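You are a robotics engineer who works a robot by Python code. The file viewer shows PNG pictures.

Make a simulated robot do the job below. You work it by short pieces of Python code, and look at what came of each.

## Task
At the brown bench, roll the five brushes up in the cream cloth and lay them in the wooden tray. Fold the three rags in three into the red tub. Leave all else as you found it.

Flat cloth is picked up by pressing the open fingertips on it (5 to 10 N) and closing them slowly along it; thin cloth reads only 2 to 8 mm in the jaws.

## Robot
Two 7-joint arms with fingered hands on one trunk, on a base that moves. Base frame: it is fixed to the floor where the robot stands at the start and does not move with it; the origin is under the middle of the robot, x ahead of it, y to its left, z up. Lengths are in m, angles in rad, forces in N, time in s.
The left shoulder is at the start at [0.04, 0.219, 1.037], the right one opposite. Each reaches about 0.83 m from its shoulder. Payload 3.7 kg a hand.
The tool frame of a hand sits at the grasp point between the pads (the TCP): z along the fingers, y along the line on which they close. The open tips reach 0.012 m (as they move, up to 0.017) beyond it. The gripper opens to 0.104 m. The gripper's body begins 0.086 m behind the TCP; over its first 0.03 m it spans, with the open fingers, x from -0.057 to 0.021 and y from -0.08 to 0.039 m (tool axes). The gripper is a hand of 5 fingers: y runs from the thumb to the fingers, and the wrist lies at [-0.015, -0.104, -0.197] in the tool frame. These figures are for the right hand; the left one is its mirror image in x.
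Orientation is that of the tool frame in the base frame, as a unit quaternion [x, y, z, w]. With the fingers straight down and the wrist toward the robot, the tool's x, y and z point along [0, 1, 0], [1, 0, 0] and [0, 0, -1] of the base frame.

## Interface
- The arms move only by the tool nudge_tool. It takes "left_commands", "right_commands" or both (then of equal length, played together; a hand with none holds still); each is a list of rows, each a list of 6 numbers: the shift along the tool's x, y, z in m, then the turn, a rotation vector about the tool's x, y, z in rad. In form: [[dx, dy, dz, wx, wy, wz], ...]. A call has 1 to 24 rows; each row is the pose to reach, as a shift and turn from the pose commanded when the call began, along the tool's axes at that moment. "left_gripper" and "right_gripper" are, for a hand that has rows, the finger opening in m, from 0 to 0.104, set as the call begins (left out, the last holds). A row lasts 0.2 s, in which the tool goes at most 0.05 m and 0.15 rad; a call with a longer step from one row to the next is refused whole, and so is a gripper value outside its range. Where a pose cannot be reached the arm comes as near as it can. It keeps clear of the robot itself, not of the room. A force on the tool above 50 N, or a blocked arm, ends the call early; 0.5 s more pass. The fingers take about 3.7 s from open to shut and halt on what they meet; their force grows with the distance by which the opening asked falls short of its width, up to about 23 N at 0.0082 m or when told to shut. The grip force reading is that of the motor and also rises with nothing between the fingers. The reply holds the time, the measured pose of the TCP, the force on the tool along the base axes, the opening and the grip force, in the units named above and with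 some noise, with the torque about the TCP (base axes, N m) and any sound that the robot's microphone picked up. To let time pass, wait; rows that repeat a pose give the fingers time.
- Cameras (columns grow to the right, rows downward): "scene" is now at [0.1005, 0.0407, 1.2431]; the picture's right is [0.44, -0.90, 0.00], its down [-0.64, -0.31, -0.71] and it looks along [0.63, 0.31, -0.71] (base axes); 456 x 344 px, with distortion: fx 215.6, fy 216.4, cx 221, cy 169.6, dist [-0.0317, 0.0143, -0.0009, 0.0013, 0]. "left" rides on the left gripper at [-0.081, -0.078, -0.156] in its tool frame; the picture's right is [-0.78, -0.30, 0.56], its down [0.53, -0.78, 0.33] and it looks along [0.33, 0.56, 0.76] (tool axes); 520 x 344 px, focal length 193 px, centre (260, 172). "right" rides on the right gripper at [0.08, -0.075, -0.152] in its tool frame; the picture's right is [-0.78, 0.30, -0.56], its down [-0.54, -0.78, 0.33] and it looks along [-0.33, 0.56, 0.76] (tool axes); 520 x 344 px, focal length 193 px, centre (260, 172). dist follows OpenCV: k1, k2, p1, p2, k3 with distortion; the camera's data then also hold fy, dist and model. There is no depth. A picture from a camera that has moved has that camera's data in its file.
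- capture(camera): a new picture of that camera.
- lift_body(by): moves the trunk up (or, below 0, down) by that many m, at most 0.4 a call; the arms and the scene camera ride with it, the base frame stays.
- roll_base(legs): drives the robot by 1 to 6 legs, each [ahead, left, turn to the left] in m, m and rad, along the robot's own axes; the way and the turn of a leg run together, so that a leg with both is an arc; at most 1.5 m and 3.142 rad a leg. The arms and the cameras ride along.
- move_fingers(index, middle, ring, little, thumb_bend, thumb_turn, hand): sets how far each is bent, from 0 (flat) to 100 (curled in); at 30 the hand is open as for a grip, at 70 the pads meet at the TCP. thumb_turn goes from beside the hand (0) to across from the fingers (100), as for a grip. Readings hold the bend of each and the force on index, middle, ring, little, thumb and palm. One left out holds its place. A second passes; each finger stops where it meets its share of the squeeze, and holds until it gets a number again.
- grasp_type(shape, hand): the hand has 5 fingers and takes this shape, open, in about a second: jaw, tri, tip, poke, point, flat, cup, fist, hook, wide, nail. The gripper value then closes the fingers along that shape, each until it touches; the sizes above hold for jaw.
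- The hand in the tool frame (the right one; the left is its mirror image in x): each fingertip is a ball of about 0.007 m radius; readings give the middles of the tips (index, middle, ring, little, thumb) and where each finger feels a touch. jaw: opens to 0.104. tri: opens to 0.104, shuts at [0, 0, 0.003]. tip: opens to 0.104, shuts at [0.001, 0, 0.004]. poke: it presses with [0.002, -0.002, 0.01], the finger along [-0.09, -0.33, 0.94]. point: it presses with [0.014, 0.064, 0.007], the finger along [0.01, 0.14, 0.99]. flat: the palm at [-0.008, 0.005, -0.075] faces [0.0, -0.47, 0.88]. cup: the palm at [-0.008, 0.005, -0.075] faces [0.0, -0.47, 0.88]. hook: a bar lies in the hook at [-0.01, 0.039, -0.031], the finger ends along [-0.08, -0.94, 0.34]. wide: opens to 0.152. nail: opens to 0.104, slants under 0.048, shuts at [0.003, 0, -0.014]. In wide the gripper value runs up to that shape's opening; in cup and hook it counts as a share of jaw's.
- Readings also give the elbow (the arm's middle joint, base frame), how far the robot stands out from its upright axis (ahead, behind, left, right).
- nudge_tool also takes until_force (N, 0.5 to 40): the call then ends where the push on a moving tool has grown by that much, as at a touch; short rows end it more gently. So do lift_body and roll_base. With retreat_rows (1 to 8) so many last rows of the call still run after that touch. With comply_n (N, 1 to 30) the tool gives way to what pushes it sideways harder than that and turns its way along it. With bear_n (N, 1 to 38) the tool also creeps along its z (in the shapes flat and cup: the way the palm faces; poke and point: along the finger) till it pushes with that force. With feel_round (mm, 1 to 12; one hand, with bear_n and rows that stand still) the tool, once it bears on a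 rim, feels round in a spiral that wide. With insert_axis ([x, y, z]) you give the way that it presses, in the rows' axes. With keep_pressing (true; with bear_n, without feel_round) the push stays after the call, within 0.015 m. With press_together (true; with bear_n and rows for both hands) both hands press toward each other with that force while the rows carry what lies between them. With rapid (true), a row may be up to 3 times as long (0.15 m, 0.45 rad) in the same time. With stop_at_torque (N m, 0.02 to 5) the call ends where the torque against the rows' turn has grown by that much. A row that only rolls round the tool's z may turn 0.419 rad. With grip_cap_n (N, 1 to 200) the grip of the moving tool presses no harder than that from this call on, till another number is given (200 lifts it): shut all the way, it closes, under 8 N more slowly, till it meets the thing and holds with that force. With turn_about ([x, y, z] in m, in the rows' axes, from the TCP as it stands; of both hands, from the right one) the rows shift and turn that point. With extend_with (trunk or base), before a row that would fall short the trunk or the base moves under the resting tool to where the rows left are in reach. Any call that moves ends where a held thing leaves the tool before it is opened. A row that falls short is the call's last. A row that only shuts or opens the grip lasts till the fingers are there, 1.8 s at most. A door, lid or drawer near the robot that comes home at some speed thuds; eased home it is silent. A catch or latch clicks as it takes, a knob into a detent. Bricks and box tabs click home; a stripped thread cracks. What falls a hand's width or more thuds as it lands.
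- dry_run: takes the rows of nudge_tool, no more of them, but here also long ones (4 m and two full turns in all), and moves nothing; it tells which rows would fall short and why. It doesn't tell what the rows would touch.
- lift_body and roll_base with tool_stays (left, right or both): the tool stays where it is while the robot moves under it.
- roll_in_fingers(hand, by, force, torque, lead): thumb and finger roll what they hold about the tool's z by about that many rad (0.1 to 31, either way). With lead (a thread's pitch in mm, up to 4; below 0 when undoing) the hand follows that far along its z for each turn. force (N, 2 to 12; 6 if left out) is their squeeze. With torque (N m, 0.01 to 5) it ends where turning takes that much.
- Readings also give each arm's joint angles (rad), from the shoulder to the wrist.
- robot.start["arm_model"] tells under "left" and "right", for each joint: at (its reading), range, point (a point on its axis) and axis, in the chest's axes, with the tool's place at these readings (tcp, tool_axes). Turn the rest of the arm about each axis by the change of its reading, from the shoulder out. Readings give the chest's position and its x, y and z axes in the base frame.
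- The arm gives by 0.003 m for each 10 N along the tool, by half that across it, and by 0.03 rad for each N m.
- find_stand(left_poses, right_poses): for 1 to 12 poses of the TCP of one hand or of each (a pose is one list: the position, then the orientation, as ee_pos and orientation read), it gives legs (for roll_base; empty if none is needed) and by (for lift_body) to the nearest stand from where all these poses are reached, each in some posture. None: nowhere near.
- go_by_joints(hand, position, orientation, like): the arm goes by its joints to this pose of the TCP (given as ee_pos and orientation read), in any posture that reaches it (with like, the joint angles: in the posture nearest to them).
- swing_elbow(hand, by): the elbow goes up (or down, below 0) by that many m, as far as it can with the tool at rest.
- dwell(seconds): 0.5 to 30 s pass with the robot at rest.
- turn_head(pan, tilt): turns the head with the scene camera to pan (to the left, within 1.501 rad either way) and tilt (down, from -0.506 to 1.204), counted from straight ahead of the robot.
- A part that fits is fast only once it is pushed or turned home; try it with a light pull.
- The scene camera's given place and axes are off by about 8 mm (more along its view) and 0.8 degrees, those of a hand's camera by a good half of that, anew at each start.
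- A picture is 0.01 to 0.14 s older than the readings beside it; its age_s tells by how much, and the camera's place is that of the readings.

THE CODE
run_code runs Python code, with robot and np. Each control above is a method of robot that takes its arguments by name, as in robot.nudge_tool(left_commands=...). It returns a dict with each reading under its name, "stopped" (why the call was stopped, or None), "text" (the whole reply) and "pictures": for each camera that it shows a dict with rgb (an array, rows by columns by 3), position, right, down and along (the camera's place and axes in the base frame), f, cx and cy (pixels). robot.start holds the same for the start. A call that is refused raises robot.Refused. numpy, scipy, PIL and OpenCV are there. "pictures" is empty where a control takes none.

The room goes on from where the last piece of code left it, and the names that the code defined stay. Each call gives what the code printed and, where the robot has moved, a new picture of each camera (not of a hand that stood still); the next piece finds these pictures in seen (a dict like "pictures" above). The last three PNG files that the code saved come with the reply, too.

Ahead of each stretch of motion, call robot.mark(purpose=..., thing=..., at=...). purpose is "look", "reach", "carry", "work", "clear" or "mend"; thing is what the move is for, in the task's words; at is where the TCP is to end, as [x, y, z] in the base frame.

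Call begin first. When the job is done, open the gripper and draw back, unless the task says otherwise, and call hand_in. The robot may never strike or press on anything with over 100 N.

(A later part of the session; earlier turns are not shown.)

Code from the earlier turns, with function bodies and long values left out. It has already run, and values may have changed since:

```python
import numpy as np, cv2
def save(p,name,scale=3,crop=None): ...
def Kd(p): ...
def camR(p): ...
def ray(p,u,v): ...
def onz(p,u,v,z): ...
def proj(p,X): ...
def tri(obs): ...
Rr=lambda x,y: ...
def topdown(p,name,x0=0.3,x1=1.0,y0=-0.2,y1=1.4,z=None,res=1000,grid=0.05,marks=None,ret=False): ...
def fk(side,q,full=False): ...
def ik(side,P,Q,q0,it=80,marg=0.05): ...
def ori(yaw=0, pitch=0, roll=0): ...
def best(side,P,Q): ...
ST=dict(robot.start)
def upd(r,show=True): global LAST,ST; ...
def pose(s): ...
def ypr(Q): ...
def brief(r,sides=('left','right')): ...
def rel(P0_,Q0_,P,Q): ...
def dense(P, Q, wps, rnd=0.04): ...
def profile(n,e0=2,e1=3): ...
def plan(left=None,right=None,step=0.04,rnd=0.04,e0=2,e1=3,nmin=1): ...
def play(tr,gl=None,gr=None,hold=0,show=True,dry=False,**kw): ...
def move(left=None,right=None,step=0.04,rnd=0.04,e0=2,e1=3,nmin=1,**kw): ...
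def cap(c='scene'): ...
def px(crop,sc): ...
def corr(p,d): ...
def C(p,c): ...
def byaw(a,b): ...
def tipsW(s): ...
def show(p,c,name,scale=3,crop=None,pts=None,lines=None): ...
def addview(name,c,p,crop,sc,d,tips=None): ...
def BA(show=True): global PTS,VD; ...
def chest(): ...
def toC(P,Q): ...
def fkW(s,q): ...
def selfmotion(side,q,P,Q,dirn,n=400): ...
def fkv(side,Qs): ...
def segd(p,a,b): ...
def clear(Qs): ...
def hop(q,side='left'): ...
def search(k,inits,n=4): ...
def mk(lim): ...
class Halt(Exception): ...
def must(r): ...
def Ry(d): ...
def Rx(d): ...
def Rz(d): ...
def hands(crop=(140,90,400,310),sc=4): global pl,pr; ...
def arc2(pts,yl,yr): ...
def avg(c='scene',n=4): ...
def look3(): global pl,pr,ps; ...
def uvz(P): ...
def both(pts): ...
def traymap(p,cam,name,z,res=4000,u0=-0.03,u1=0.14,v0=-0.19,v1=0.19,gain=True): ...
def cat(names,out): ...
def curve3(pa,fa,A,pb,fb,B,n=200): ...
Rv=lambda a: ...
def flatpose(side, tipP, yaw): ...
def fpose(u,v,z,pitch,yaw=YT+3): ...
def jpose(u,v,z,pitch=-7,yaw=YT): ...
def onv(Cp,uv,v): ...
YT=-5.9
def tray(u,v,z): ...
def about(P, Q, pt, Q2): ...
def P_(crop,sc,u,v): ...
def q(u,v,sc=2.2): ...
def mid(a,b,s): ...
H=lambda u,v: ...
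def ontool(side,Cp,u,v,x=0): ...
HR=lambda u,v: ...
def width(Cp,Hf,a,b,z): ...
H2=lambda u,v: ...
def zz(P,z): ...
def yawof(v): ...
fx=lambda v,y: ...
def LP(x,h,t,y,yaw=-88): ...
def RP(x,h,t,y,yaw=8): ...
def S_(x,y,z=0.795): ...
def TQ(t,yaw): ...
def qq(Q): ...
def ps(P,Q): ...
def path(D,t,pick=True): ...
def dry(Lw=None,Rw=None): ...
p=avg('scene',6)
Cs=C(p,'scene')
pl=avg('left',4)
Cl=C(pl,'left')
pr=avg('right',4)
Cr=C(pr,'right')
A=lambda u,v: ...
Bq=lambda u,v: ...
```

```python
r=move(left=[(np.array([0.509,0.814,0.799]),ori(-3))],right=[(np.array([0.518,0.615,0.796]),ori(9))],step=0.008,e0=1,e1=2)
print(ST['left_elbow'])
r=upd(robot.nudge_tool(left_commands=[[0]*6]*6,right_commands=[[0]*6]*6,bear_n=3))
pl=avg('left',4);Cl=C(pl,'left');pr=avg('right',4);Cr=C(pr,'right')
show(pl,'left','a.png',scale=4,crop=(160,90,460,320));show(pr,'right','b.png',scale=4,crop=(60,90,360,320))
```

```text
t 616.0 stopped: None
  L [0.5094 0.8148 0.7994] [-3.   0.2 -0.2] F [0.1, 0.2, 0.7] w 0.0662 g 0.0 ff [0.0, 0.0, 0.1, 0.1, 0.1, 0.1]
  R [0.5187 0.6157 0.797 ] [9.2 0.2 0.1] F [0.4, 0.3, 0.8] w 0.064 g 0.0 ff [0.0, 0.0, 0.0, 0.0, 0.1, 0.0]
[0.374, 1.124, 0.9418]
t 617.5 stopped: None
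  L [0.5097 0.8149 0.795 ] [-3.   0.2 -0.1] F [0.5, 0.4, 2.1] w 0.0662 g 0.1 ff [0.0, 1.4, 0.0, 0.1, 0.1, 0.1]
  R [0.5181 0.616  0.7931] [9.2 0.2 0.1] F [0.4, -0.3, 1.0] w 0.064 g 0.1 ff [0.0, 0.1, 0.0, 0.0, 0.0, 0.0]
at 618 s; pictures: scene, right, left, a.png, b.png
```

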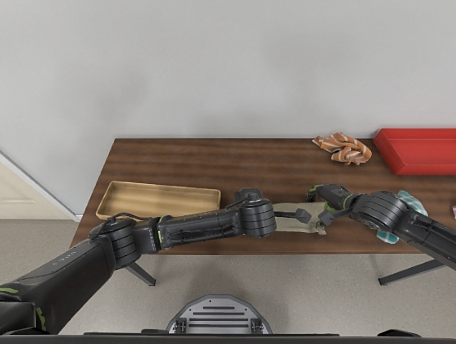

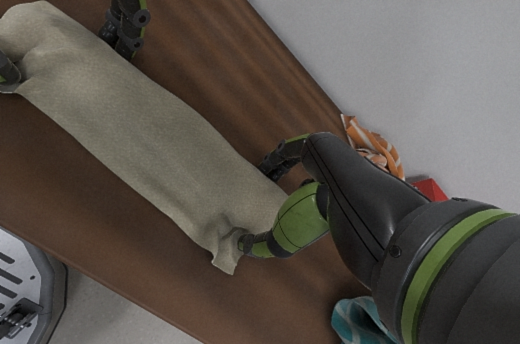

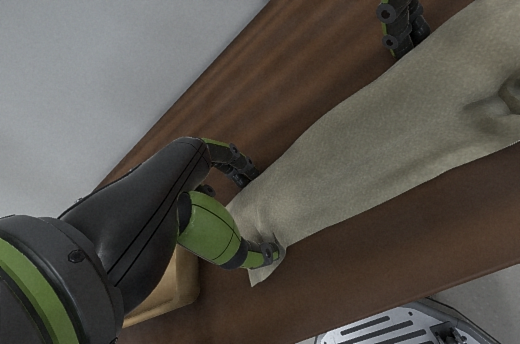

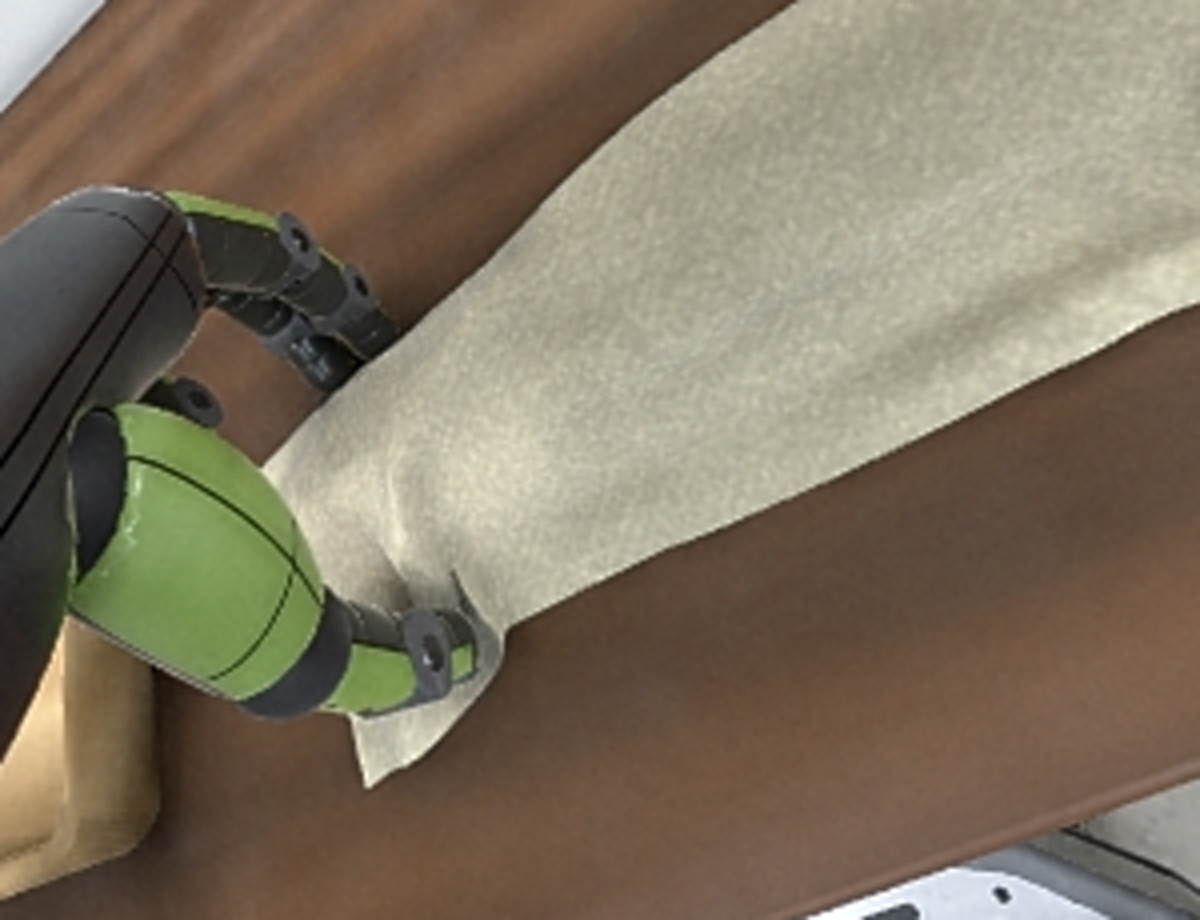

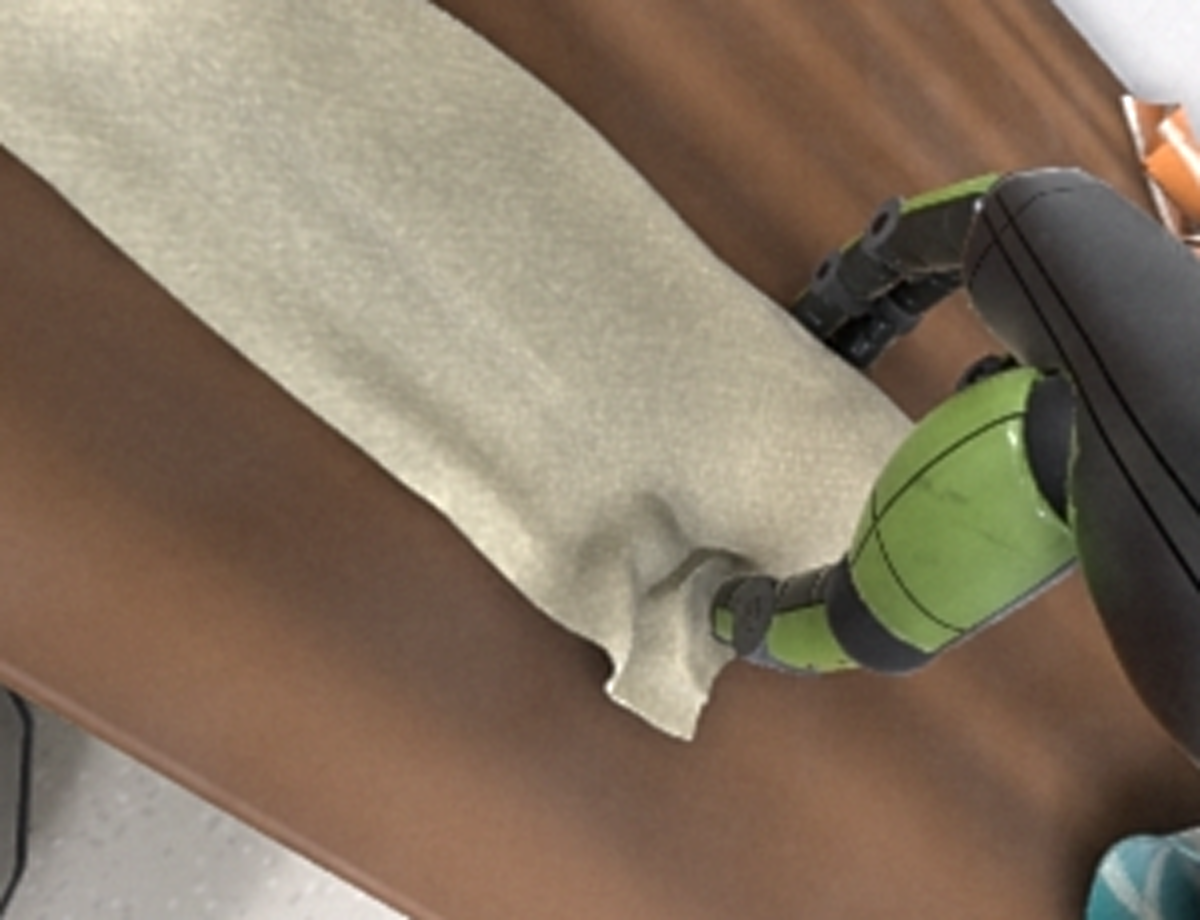

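```python
r=upd(robot.nudge_tool(left_commands=[[0]*6]*4,right_commands=[[0,0,0.001,0,0,0]]*4,bear_n=2.5),False)
r=upd(robot.nudge_tool(left_commands=[[0]*6]*8,right_commands=[[0]*6]*8,left_gripper=0.022,right_gripper=0.022,grip_cap_n=8,bear_n=2))
pl=avg('left',4);Cl=C(pl,'left');pr=avg('right',4);Cr=C(pr,'right')
show(pl,'left','a.png',scale=3.3,crop=(160,0,520,320));show(pr,'right','b.png',scale=3.3,crop=(0,0,360,320))
```

```text
t 621.5 stopped: None
  L [0.5099 0.8149 0.7943] [-3.   0.2 -0.2] F [0.7, 0.2, 1.4] w 0.0172 g 0.6 ff [0.8, 0.0, 0.0, 0.0, 0.1, 0.0]
  R [0.5183 0.6163 0.7923] [9.2 0.2 0.1] F [0.6, -0.2, 1.0] w 0.0184 g 0.3 ff [0.1, 0.1, 0.0, 0.0, 0.0, 0.1]
at 622 s; pictures: scene, right, left, a.png, b.png
```

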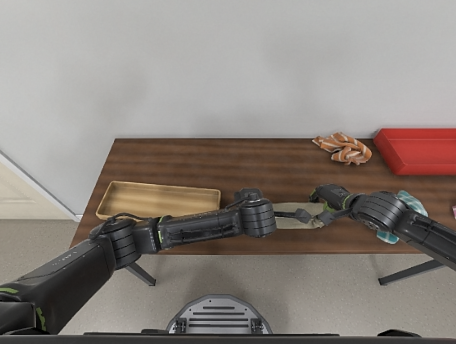

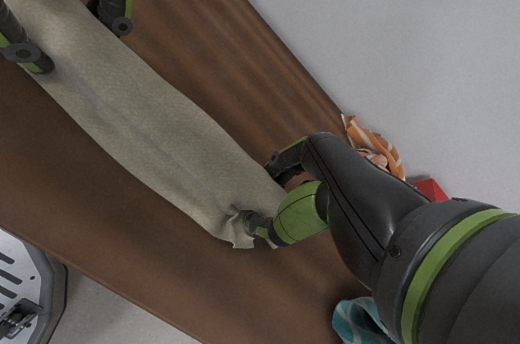

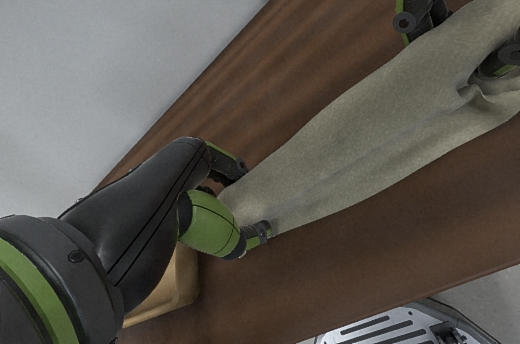

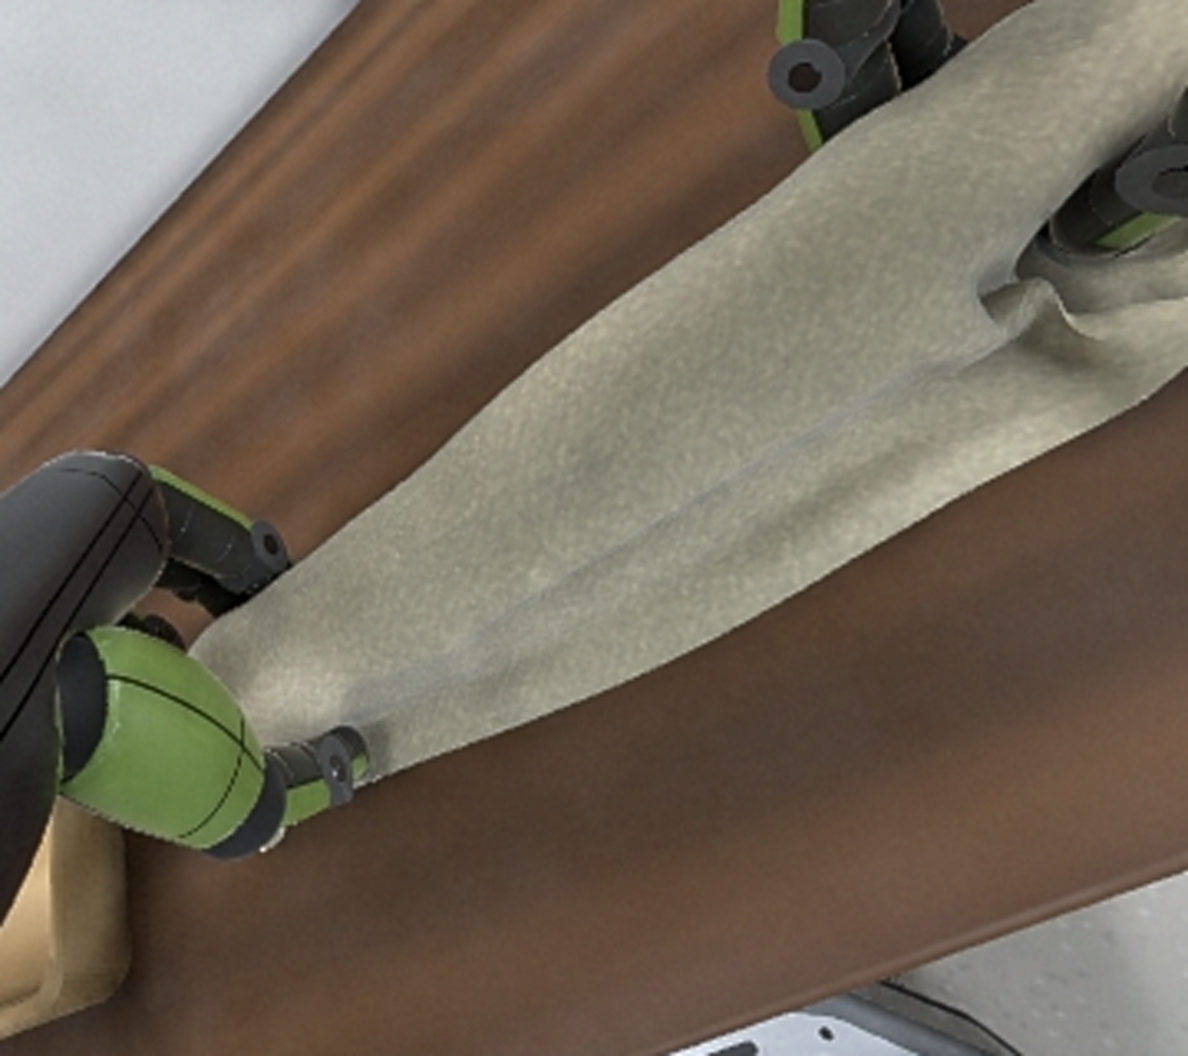

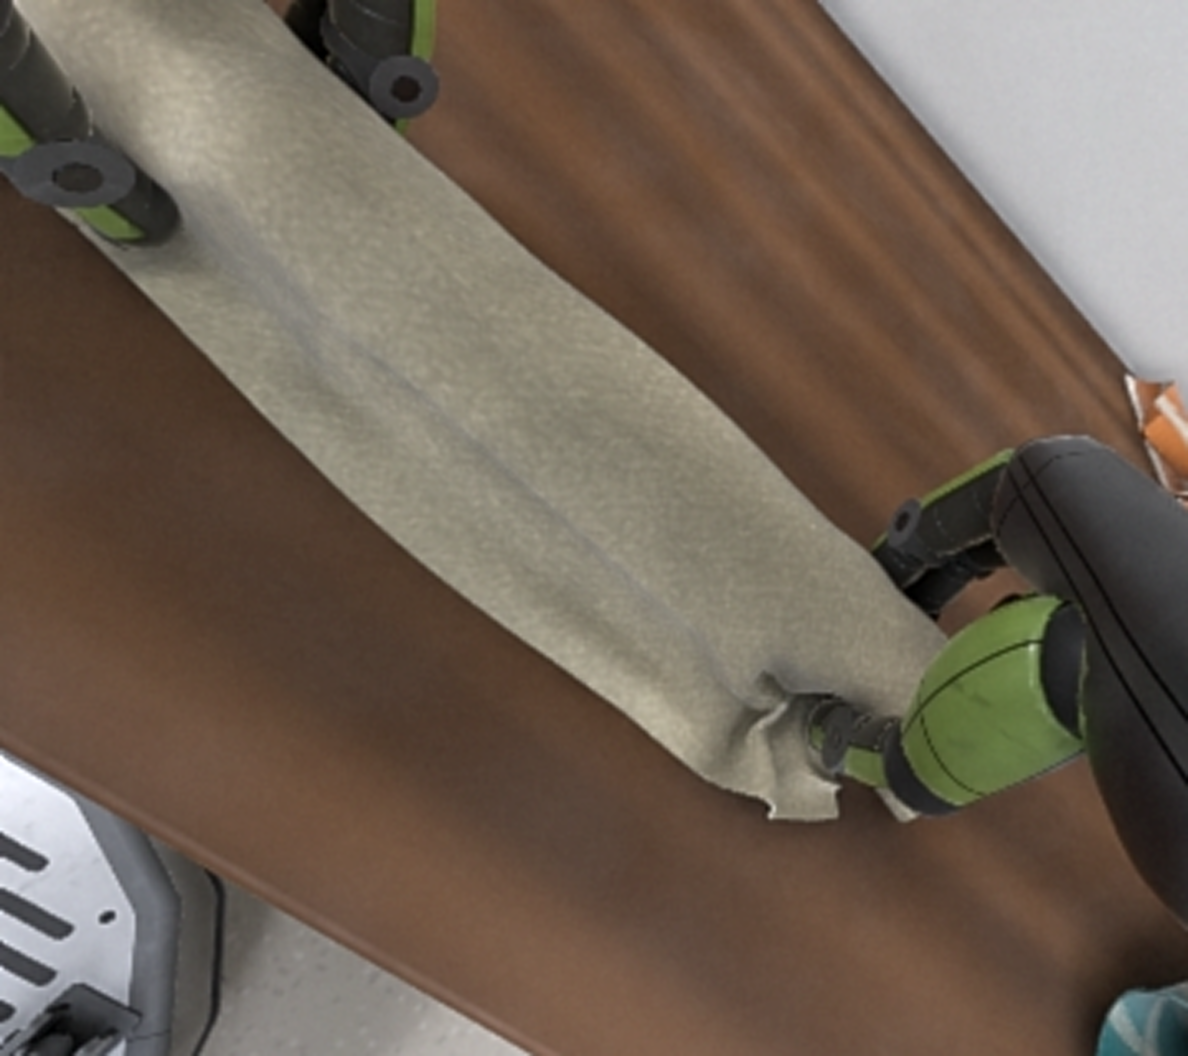

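```python
r=upd(robot.nudge_tool(left_commands=[[0]*6]*7,right_commands=[[0]*6]*7,left_gripper=0.0,right_gripper=0.0,grip_cap_n=9))
pl=avg('left',2);pr=avg('right',2)
show(pl,'left','a.png',scale=3.3,crop=(160,0,520,320));show(pr,'right','b.png',scale=3.3,crop=(0,0,360,320))
print(ST['left_fingertips'],ST['right_fingertips'])
```

```text
t 624.4 stopped: None
  L [0.5097 0.815  0.7953] [-2.9  0.2 -0.1] F [0.8, 0.7, 3.6] w 0.0068 g 5.3 ff [1.9, 0.6, 0.0, 0.0, 2.4, 0.0]
  R [0.5187 0.6155 0.7916] [9.2 0.2 0.1] F [-0.3, 0.5, 2.7] w 0.0124 g 9.3 ff [1.2, 0.0, 0.0, 0.0, 0.1, 0.0]
[[-0.0094, 0.0077, 0.0045], [0.0087, 0.004, 0.003], [0.0255, -0.0059, -0.0619], [0.037, -0.0062, -0.0688], [-0.0011, -0.0165, 0.0028]] [[0.0072, 0.0113, 0.004], [-0.0096, 0.0091, 0.0025], [-0.0249, -0.0038, -0.0653], [-0.0364, -0.0058, -0.0697], [-0.0003, -0.0155, 0.0033]]
at 626 s; pictures: scene, right, left, a.png, b.png
```

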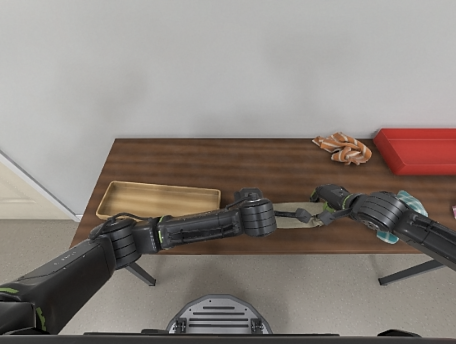

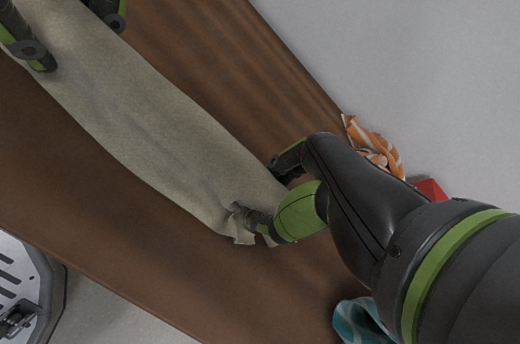

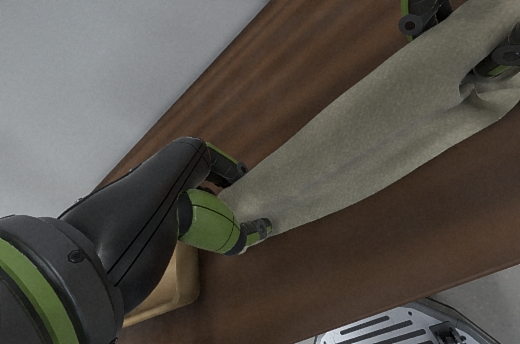

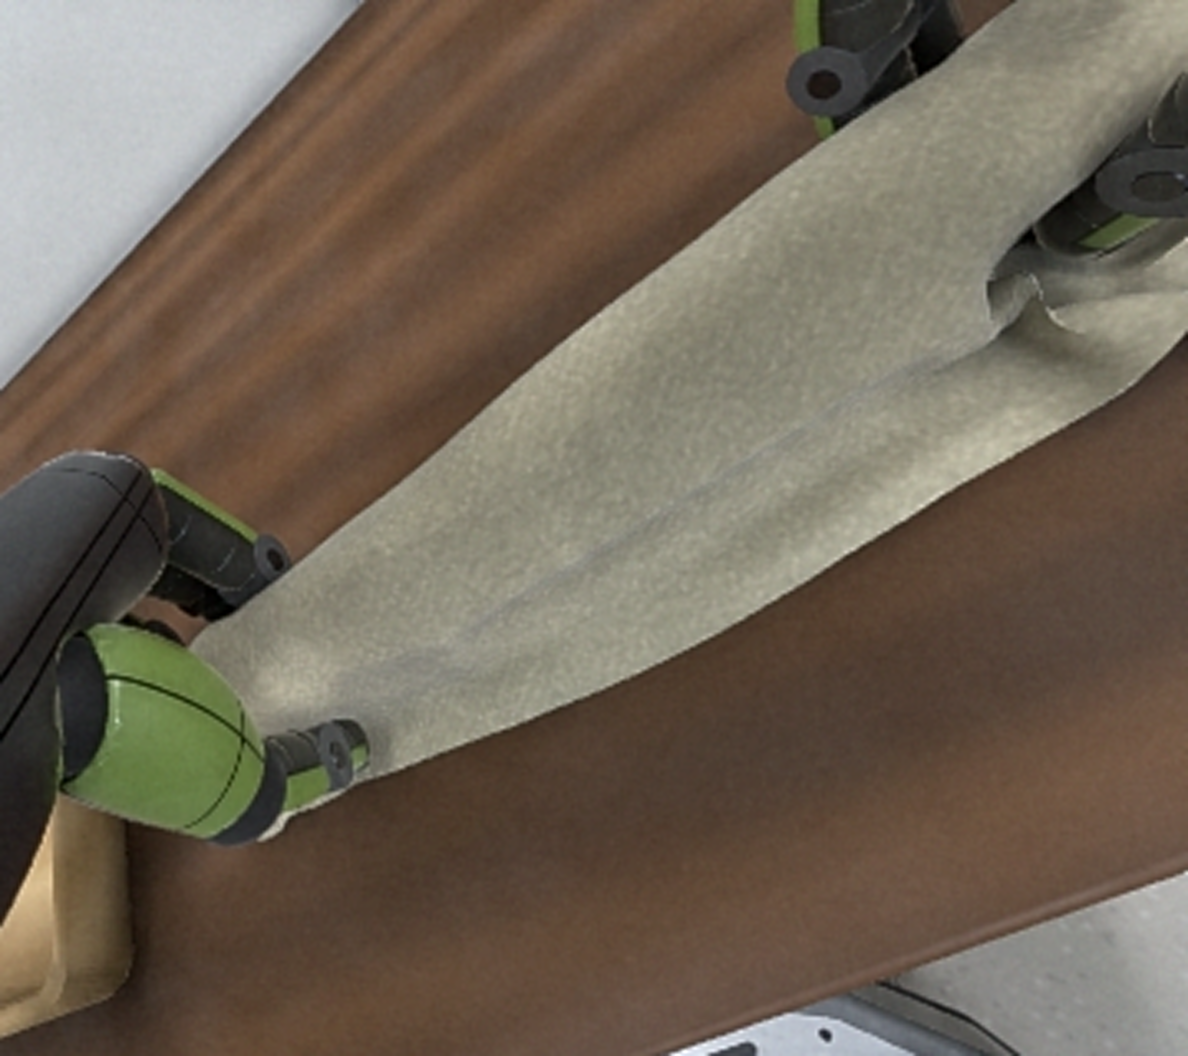

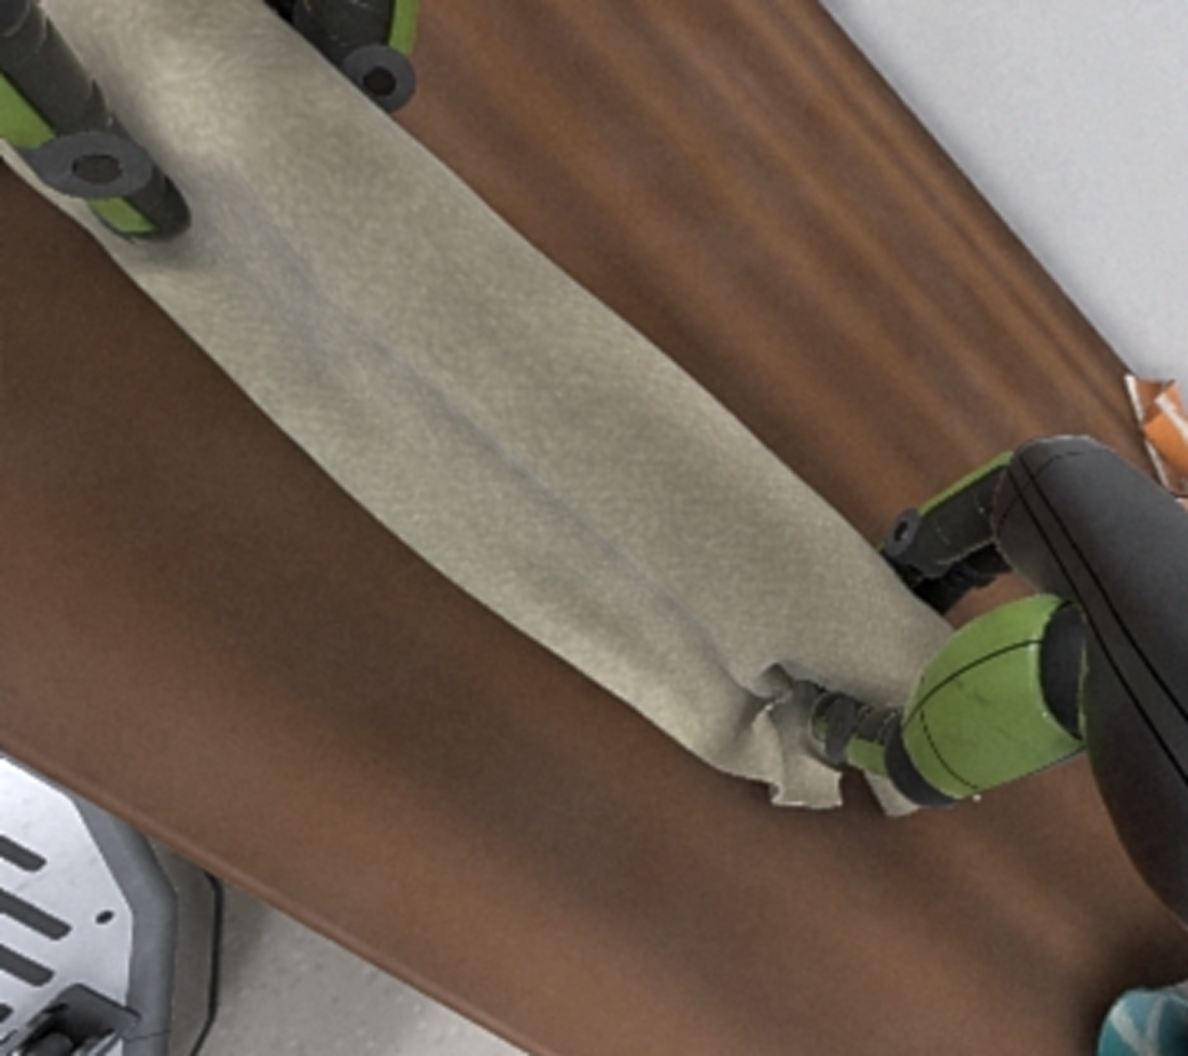

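```python
robot.mark(purpose='carry',thing='roll of brushes',at=zz(tray(0.055,0.10,0),0.80).tolist())
up2=[[0,0,-d,0,0,0] for d in (0.002,0.005,0.009,0.015,0.022,0.03,0.039,0.047,0.053)]
r=upd(robot.nudge_tool(left_commands=up2,right_commands=up2))
pl=avg('left',2);pr=avg('right',2)
show(pl,'left','a.png',scale=3.3,crop=(160,0,520,320));show(pr,'right','b.png',scale=3.3,crop=(0,0,360,320))
p=avg('scene',4);show(p,'scene','s.png',scale=7,crop=(220,160,380,260))
```

```text
t 628.5 stopped: None
  L [0.5093 0.815  0.8469] [-3.2  0.1 -0.1] F [0.3, 0.8, 0.0] w 0.0028 g 9.4 ff [0.6, 0.1, 0.0, 0.1, 0.0, 0.0]
  R [0.5184 0.6152 0.8435] [9.2 0.2 0.1] F [0.5, -0.6, 0.2] w 0.0088 g 8.5 ff [1.3, 0.1, 0.0, 0.0, 0.4, 0.0]
at 632 s; pictures: scene, right, left, a.png, b.png, s.png
```

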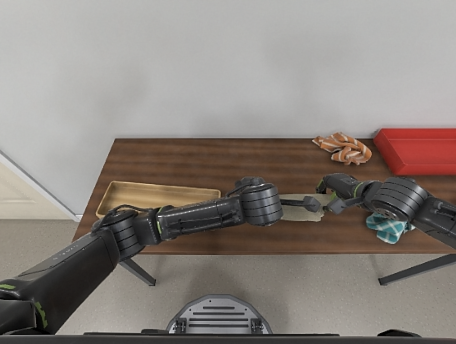

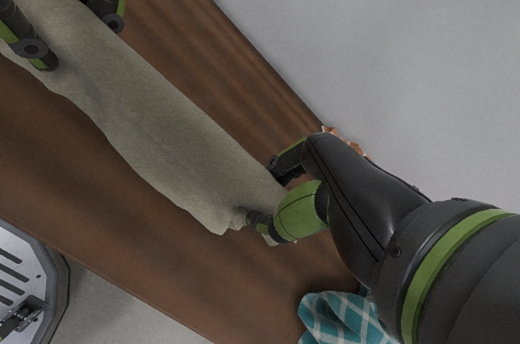

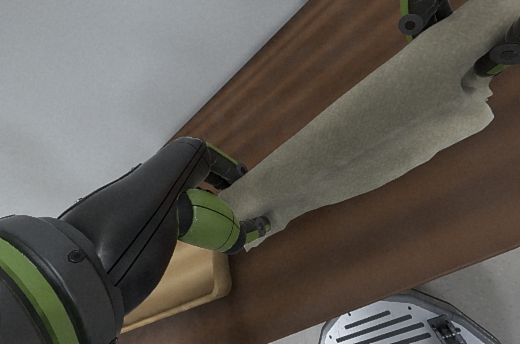

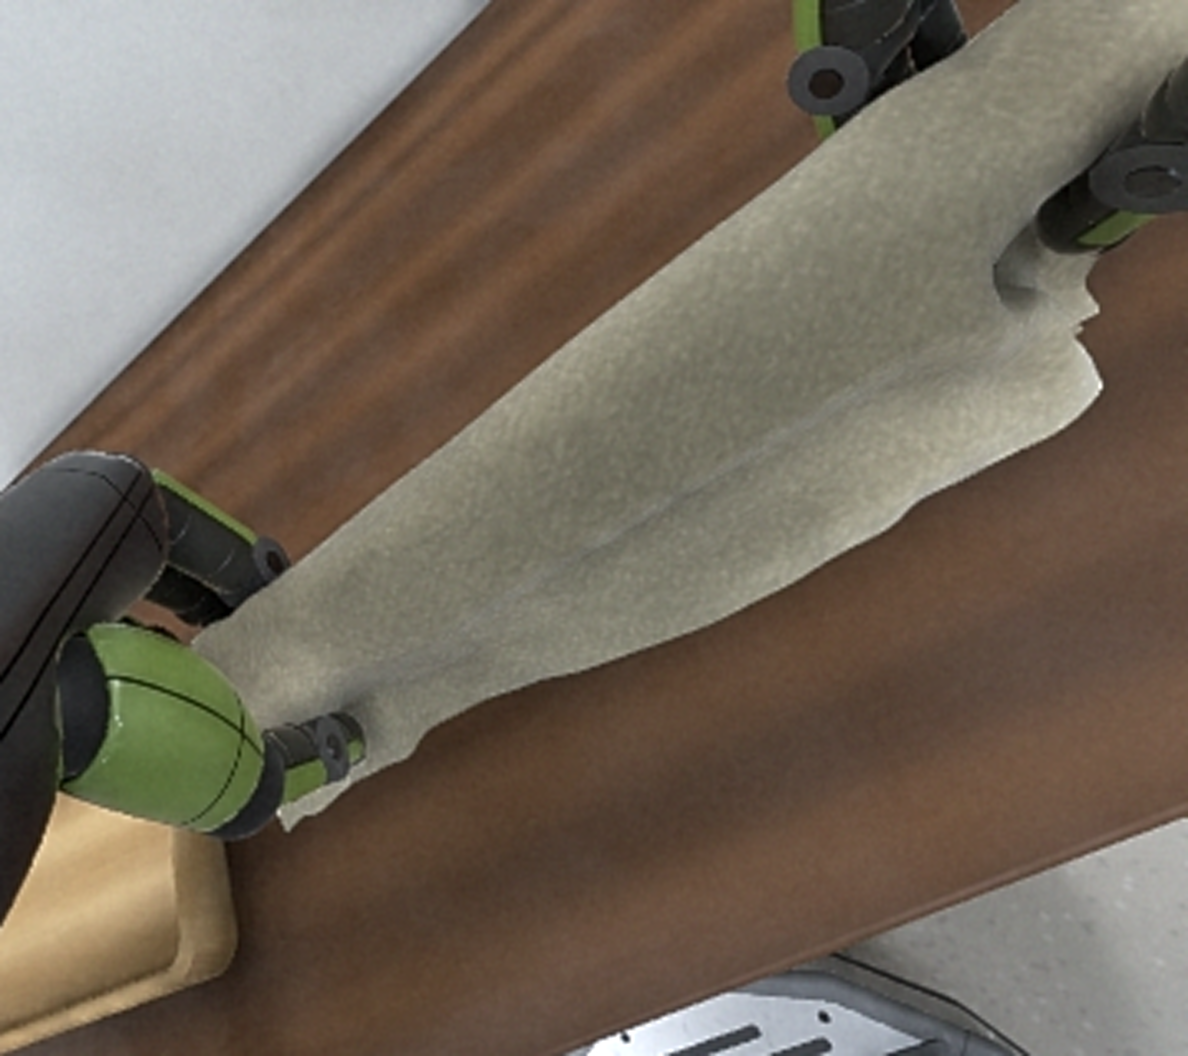

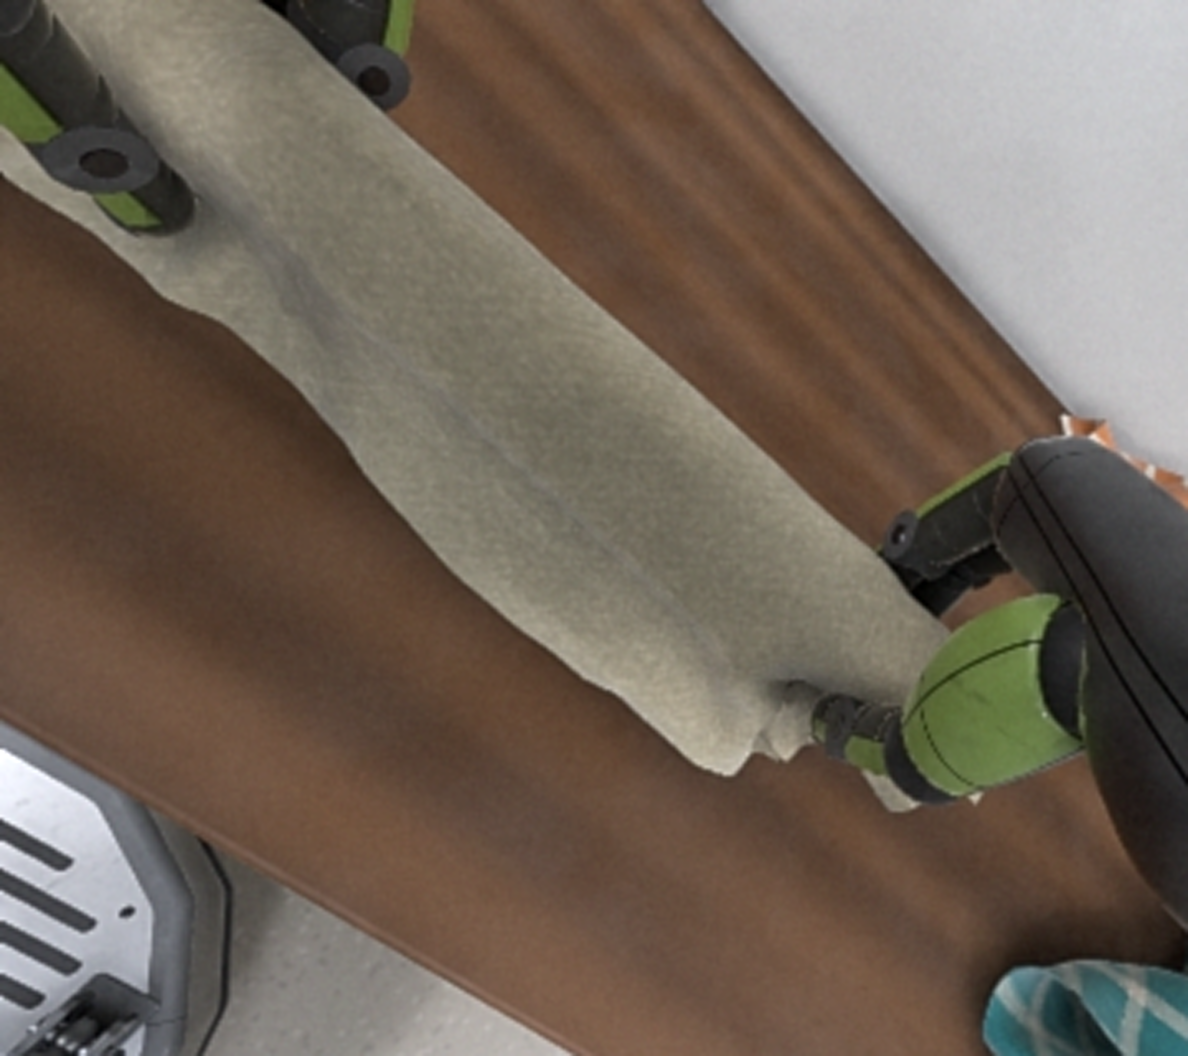

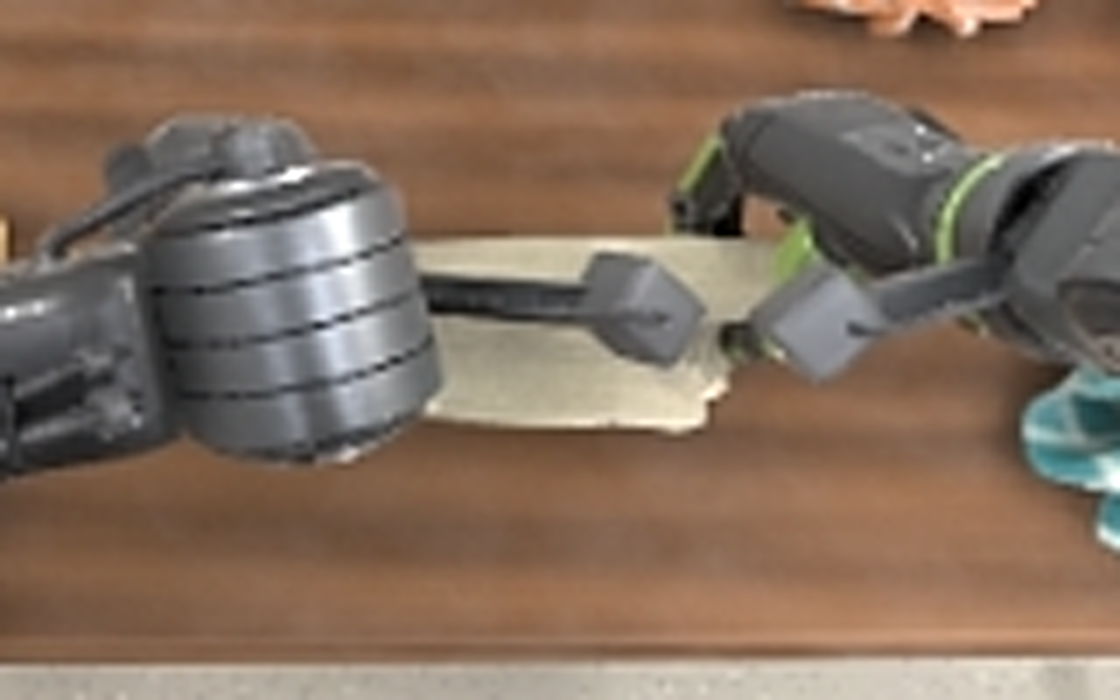

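```python
Pl0,Ql0=pose('left');Pr0,Qr0=pose('right')
M0=(Pl0+Pr0)/2; dax=Pl0-Pr0; yaw0=np.degrees(np.arctan2(-dax[0],dax[1])); print(M0,yaw0,np.linalg.norm(dax))
Cl=C(pl,'left');Cr=C(pr,'right')
A=lambda u,v:(160+u/3.3-.5,v/3.3-.5);Bq=lambda u,v:(u/3.3-.5,v/3.3-.5)
for a,b in [((1100,388),(730,772)),((915,503),(612,690)),((415,752),(168,297)),((1097,312),(785,762))]:
    print(tri([(Cl,*A(*a)),(Cr,*Bq(*b))]))
def obj(M,yaw,t):
    R=Rz(yaw)@Ry(t)@Rz(-yaw0)
    dz=np.array([0,0,dax[2]/2])
    return (M+R@(Pl0-M0-dz)+dz,R@Ql0),(M+R@(Pr0-M0+dz)-dz,R@Qr0)
W=[obj(zz(M0,0.885),yaw0,-3),obj(np.array([0.54,0.90,0.895]),-2,-20),obj(tray(0.080,0,0.885),YT,-40)]
tr=plan(left=[w[0] for w in W],right=[w[1] for w in W],step=0.025,rnd=0.03,e0=3,e1=4)
d=play(tr,dry=True)
W2=[obj(tray(0.080,0,0.83),YT,-42),obj(tray(0.055,0,0.803),YT,-42)]
print(dry([w[0] for w in W+W2],[w[1] for w in W+W2]))
```

```text
[0.5138 0.7151 0.8452] 2.6077653518044643 0.2000360217560827
(array([0.4799, 0.6242, 0.8103]), [0.0, 0.0])
(array([0.4754, 0.6687, 0.8215]), [0.0003, 0.0003])
(array([0.4844, 0.8011, 0.8283]), [0.0004, 0.0004])
(array([0.496 , 0.6078, 0.8047]), [0.0008, 0.0008])
19 rows; dry: every row is in reach
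left fingertips at the last pose, as now bent (base frame): [[0.582, 1.178, 0.889], [0.577, 1.199, 0.887], [0.533, 1.218, 0.936], [0.531, 1.231, 0.94], [0.564, 1.191, 0.876]]
right fingertips at the last pose, as now bent (base frame): [[0.564, 1.0, 0.885], [0.562, 0.982, 0.885], [0.509, 0.97, 0.931], [0.504, 0.958, 0.935], [0.543, 0.99, 0.869]]
every row is in reach
at 636 s; pictures: scene
```

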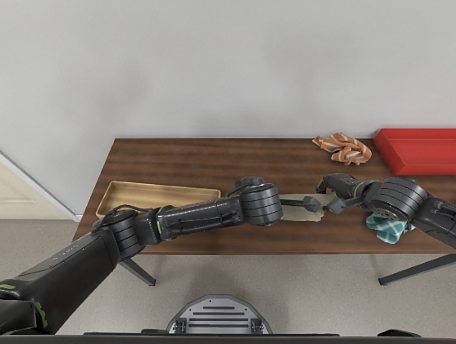

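```python
W=[obj(zz(M0,0.885),yaw0,-3),obj(np.array([0.545,0.90,0.895]),-2,-20),obj(tray(0.090,0,0.872),YT,-42)]
r=move(left=[w[0] for w in W],right=[w[1] for w in W],step=0.025,rnd=0.03,e0=3,e1=4)
pl=cap('left');pr=cap('right');p=cap('scene')
Cl=C(pl,'left');Cr=C(pr,'right')
show(pl,'left','a.png',scale=3,crop=(120,0,520,344));show(pr,'right','b.png',scale=3,crop=(0,0,400,344))
show(p,'scene','s.png',scale=6,crop=(70,150,260,270))
```

```text
t 645.1 stopped: None
  L [0.5838 1.1881 0.8743] [-10.2  41.9   3.8] F [0.3, -0.1, 0.1] w 0.0032 g 9.5 ff [1.0, 0.4, 0.1, 0.0, 0.0, 0.0]
  R [0.5639 0.9893 0.8696] [-0.8 41.9 -4.5] F [1.0, -1.4, 0.5] w 0.0086 g 8.8 ff [1.5, 0.2, 0.1, 0.0, 0.5, 0.1]
at 645 s; pictures: scene, right, left, a.png, b.png, s.png
```

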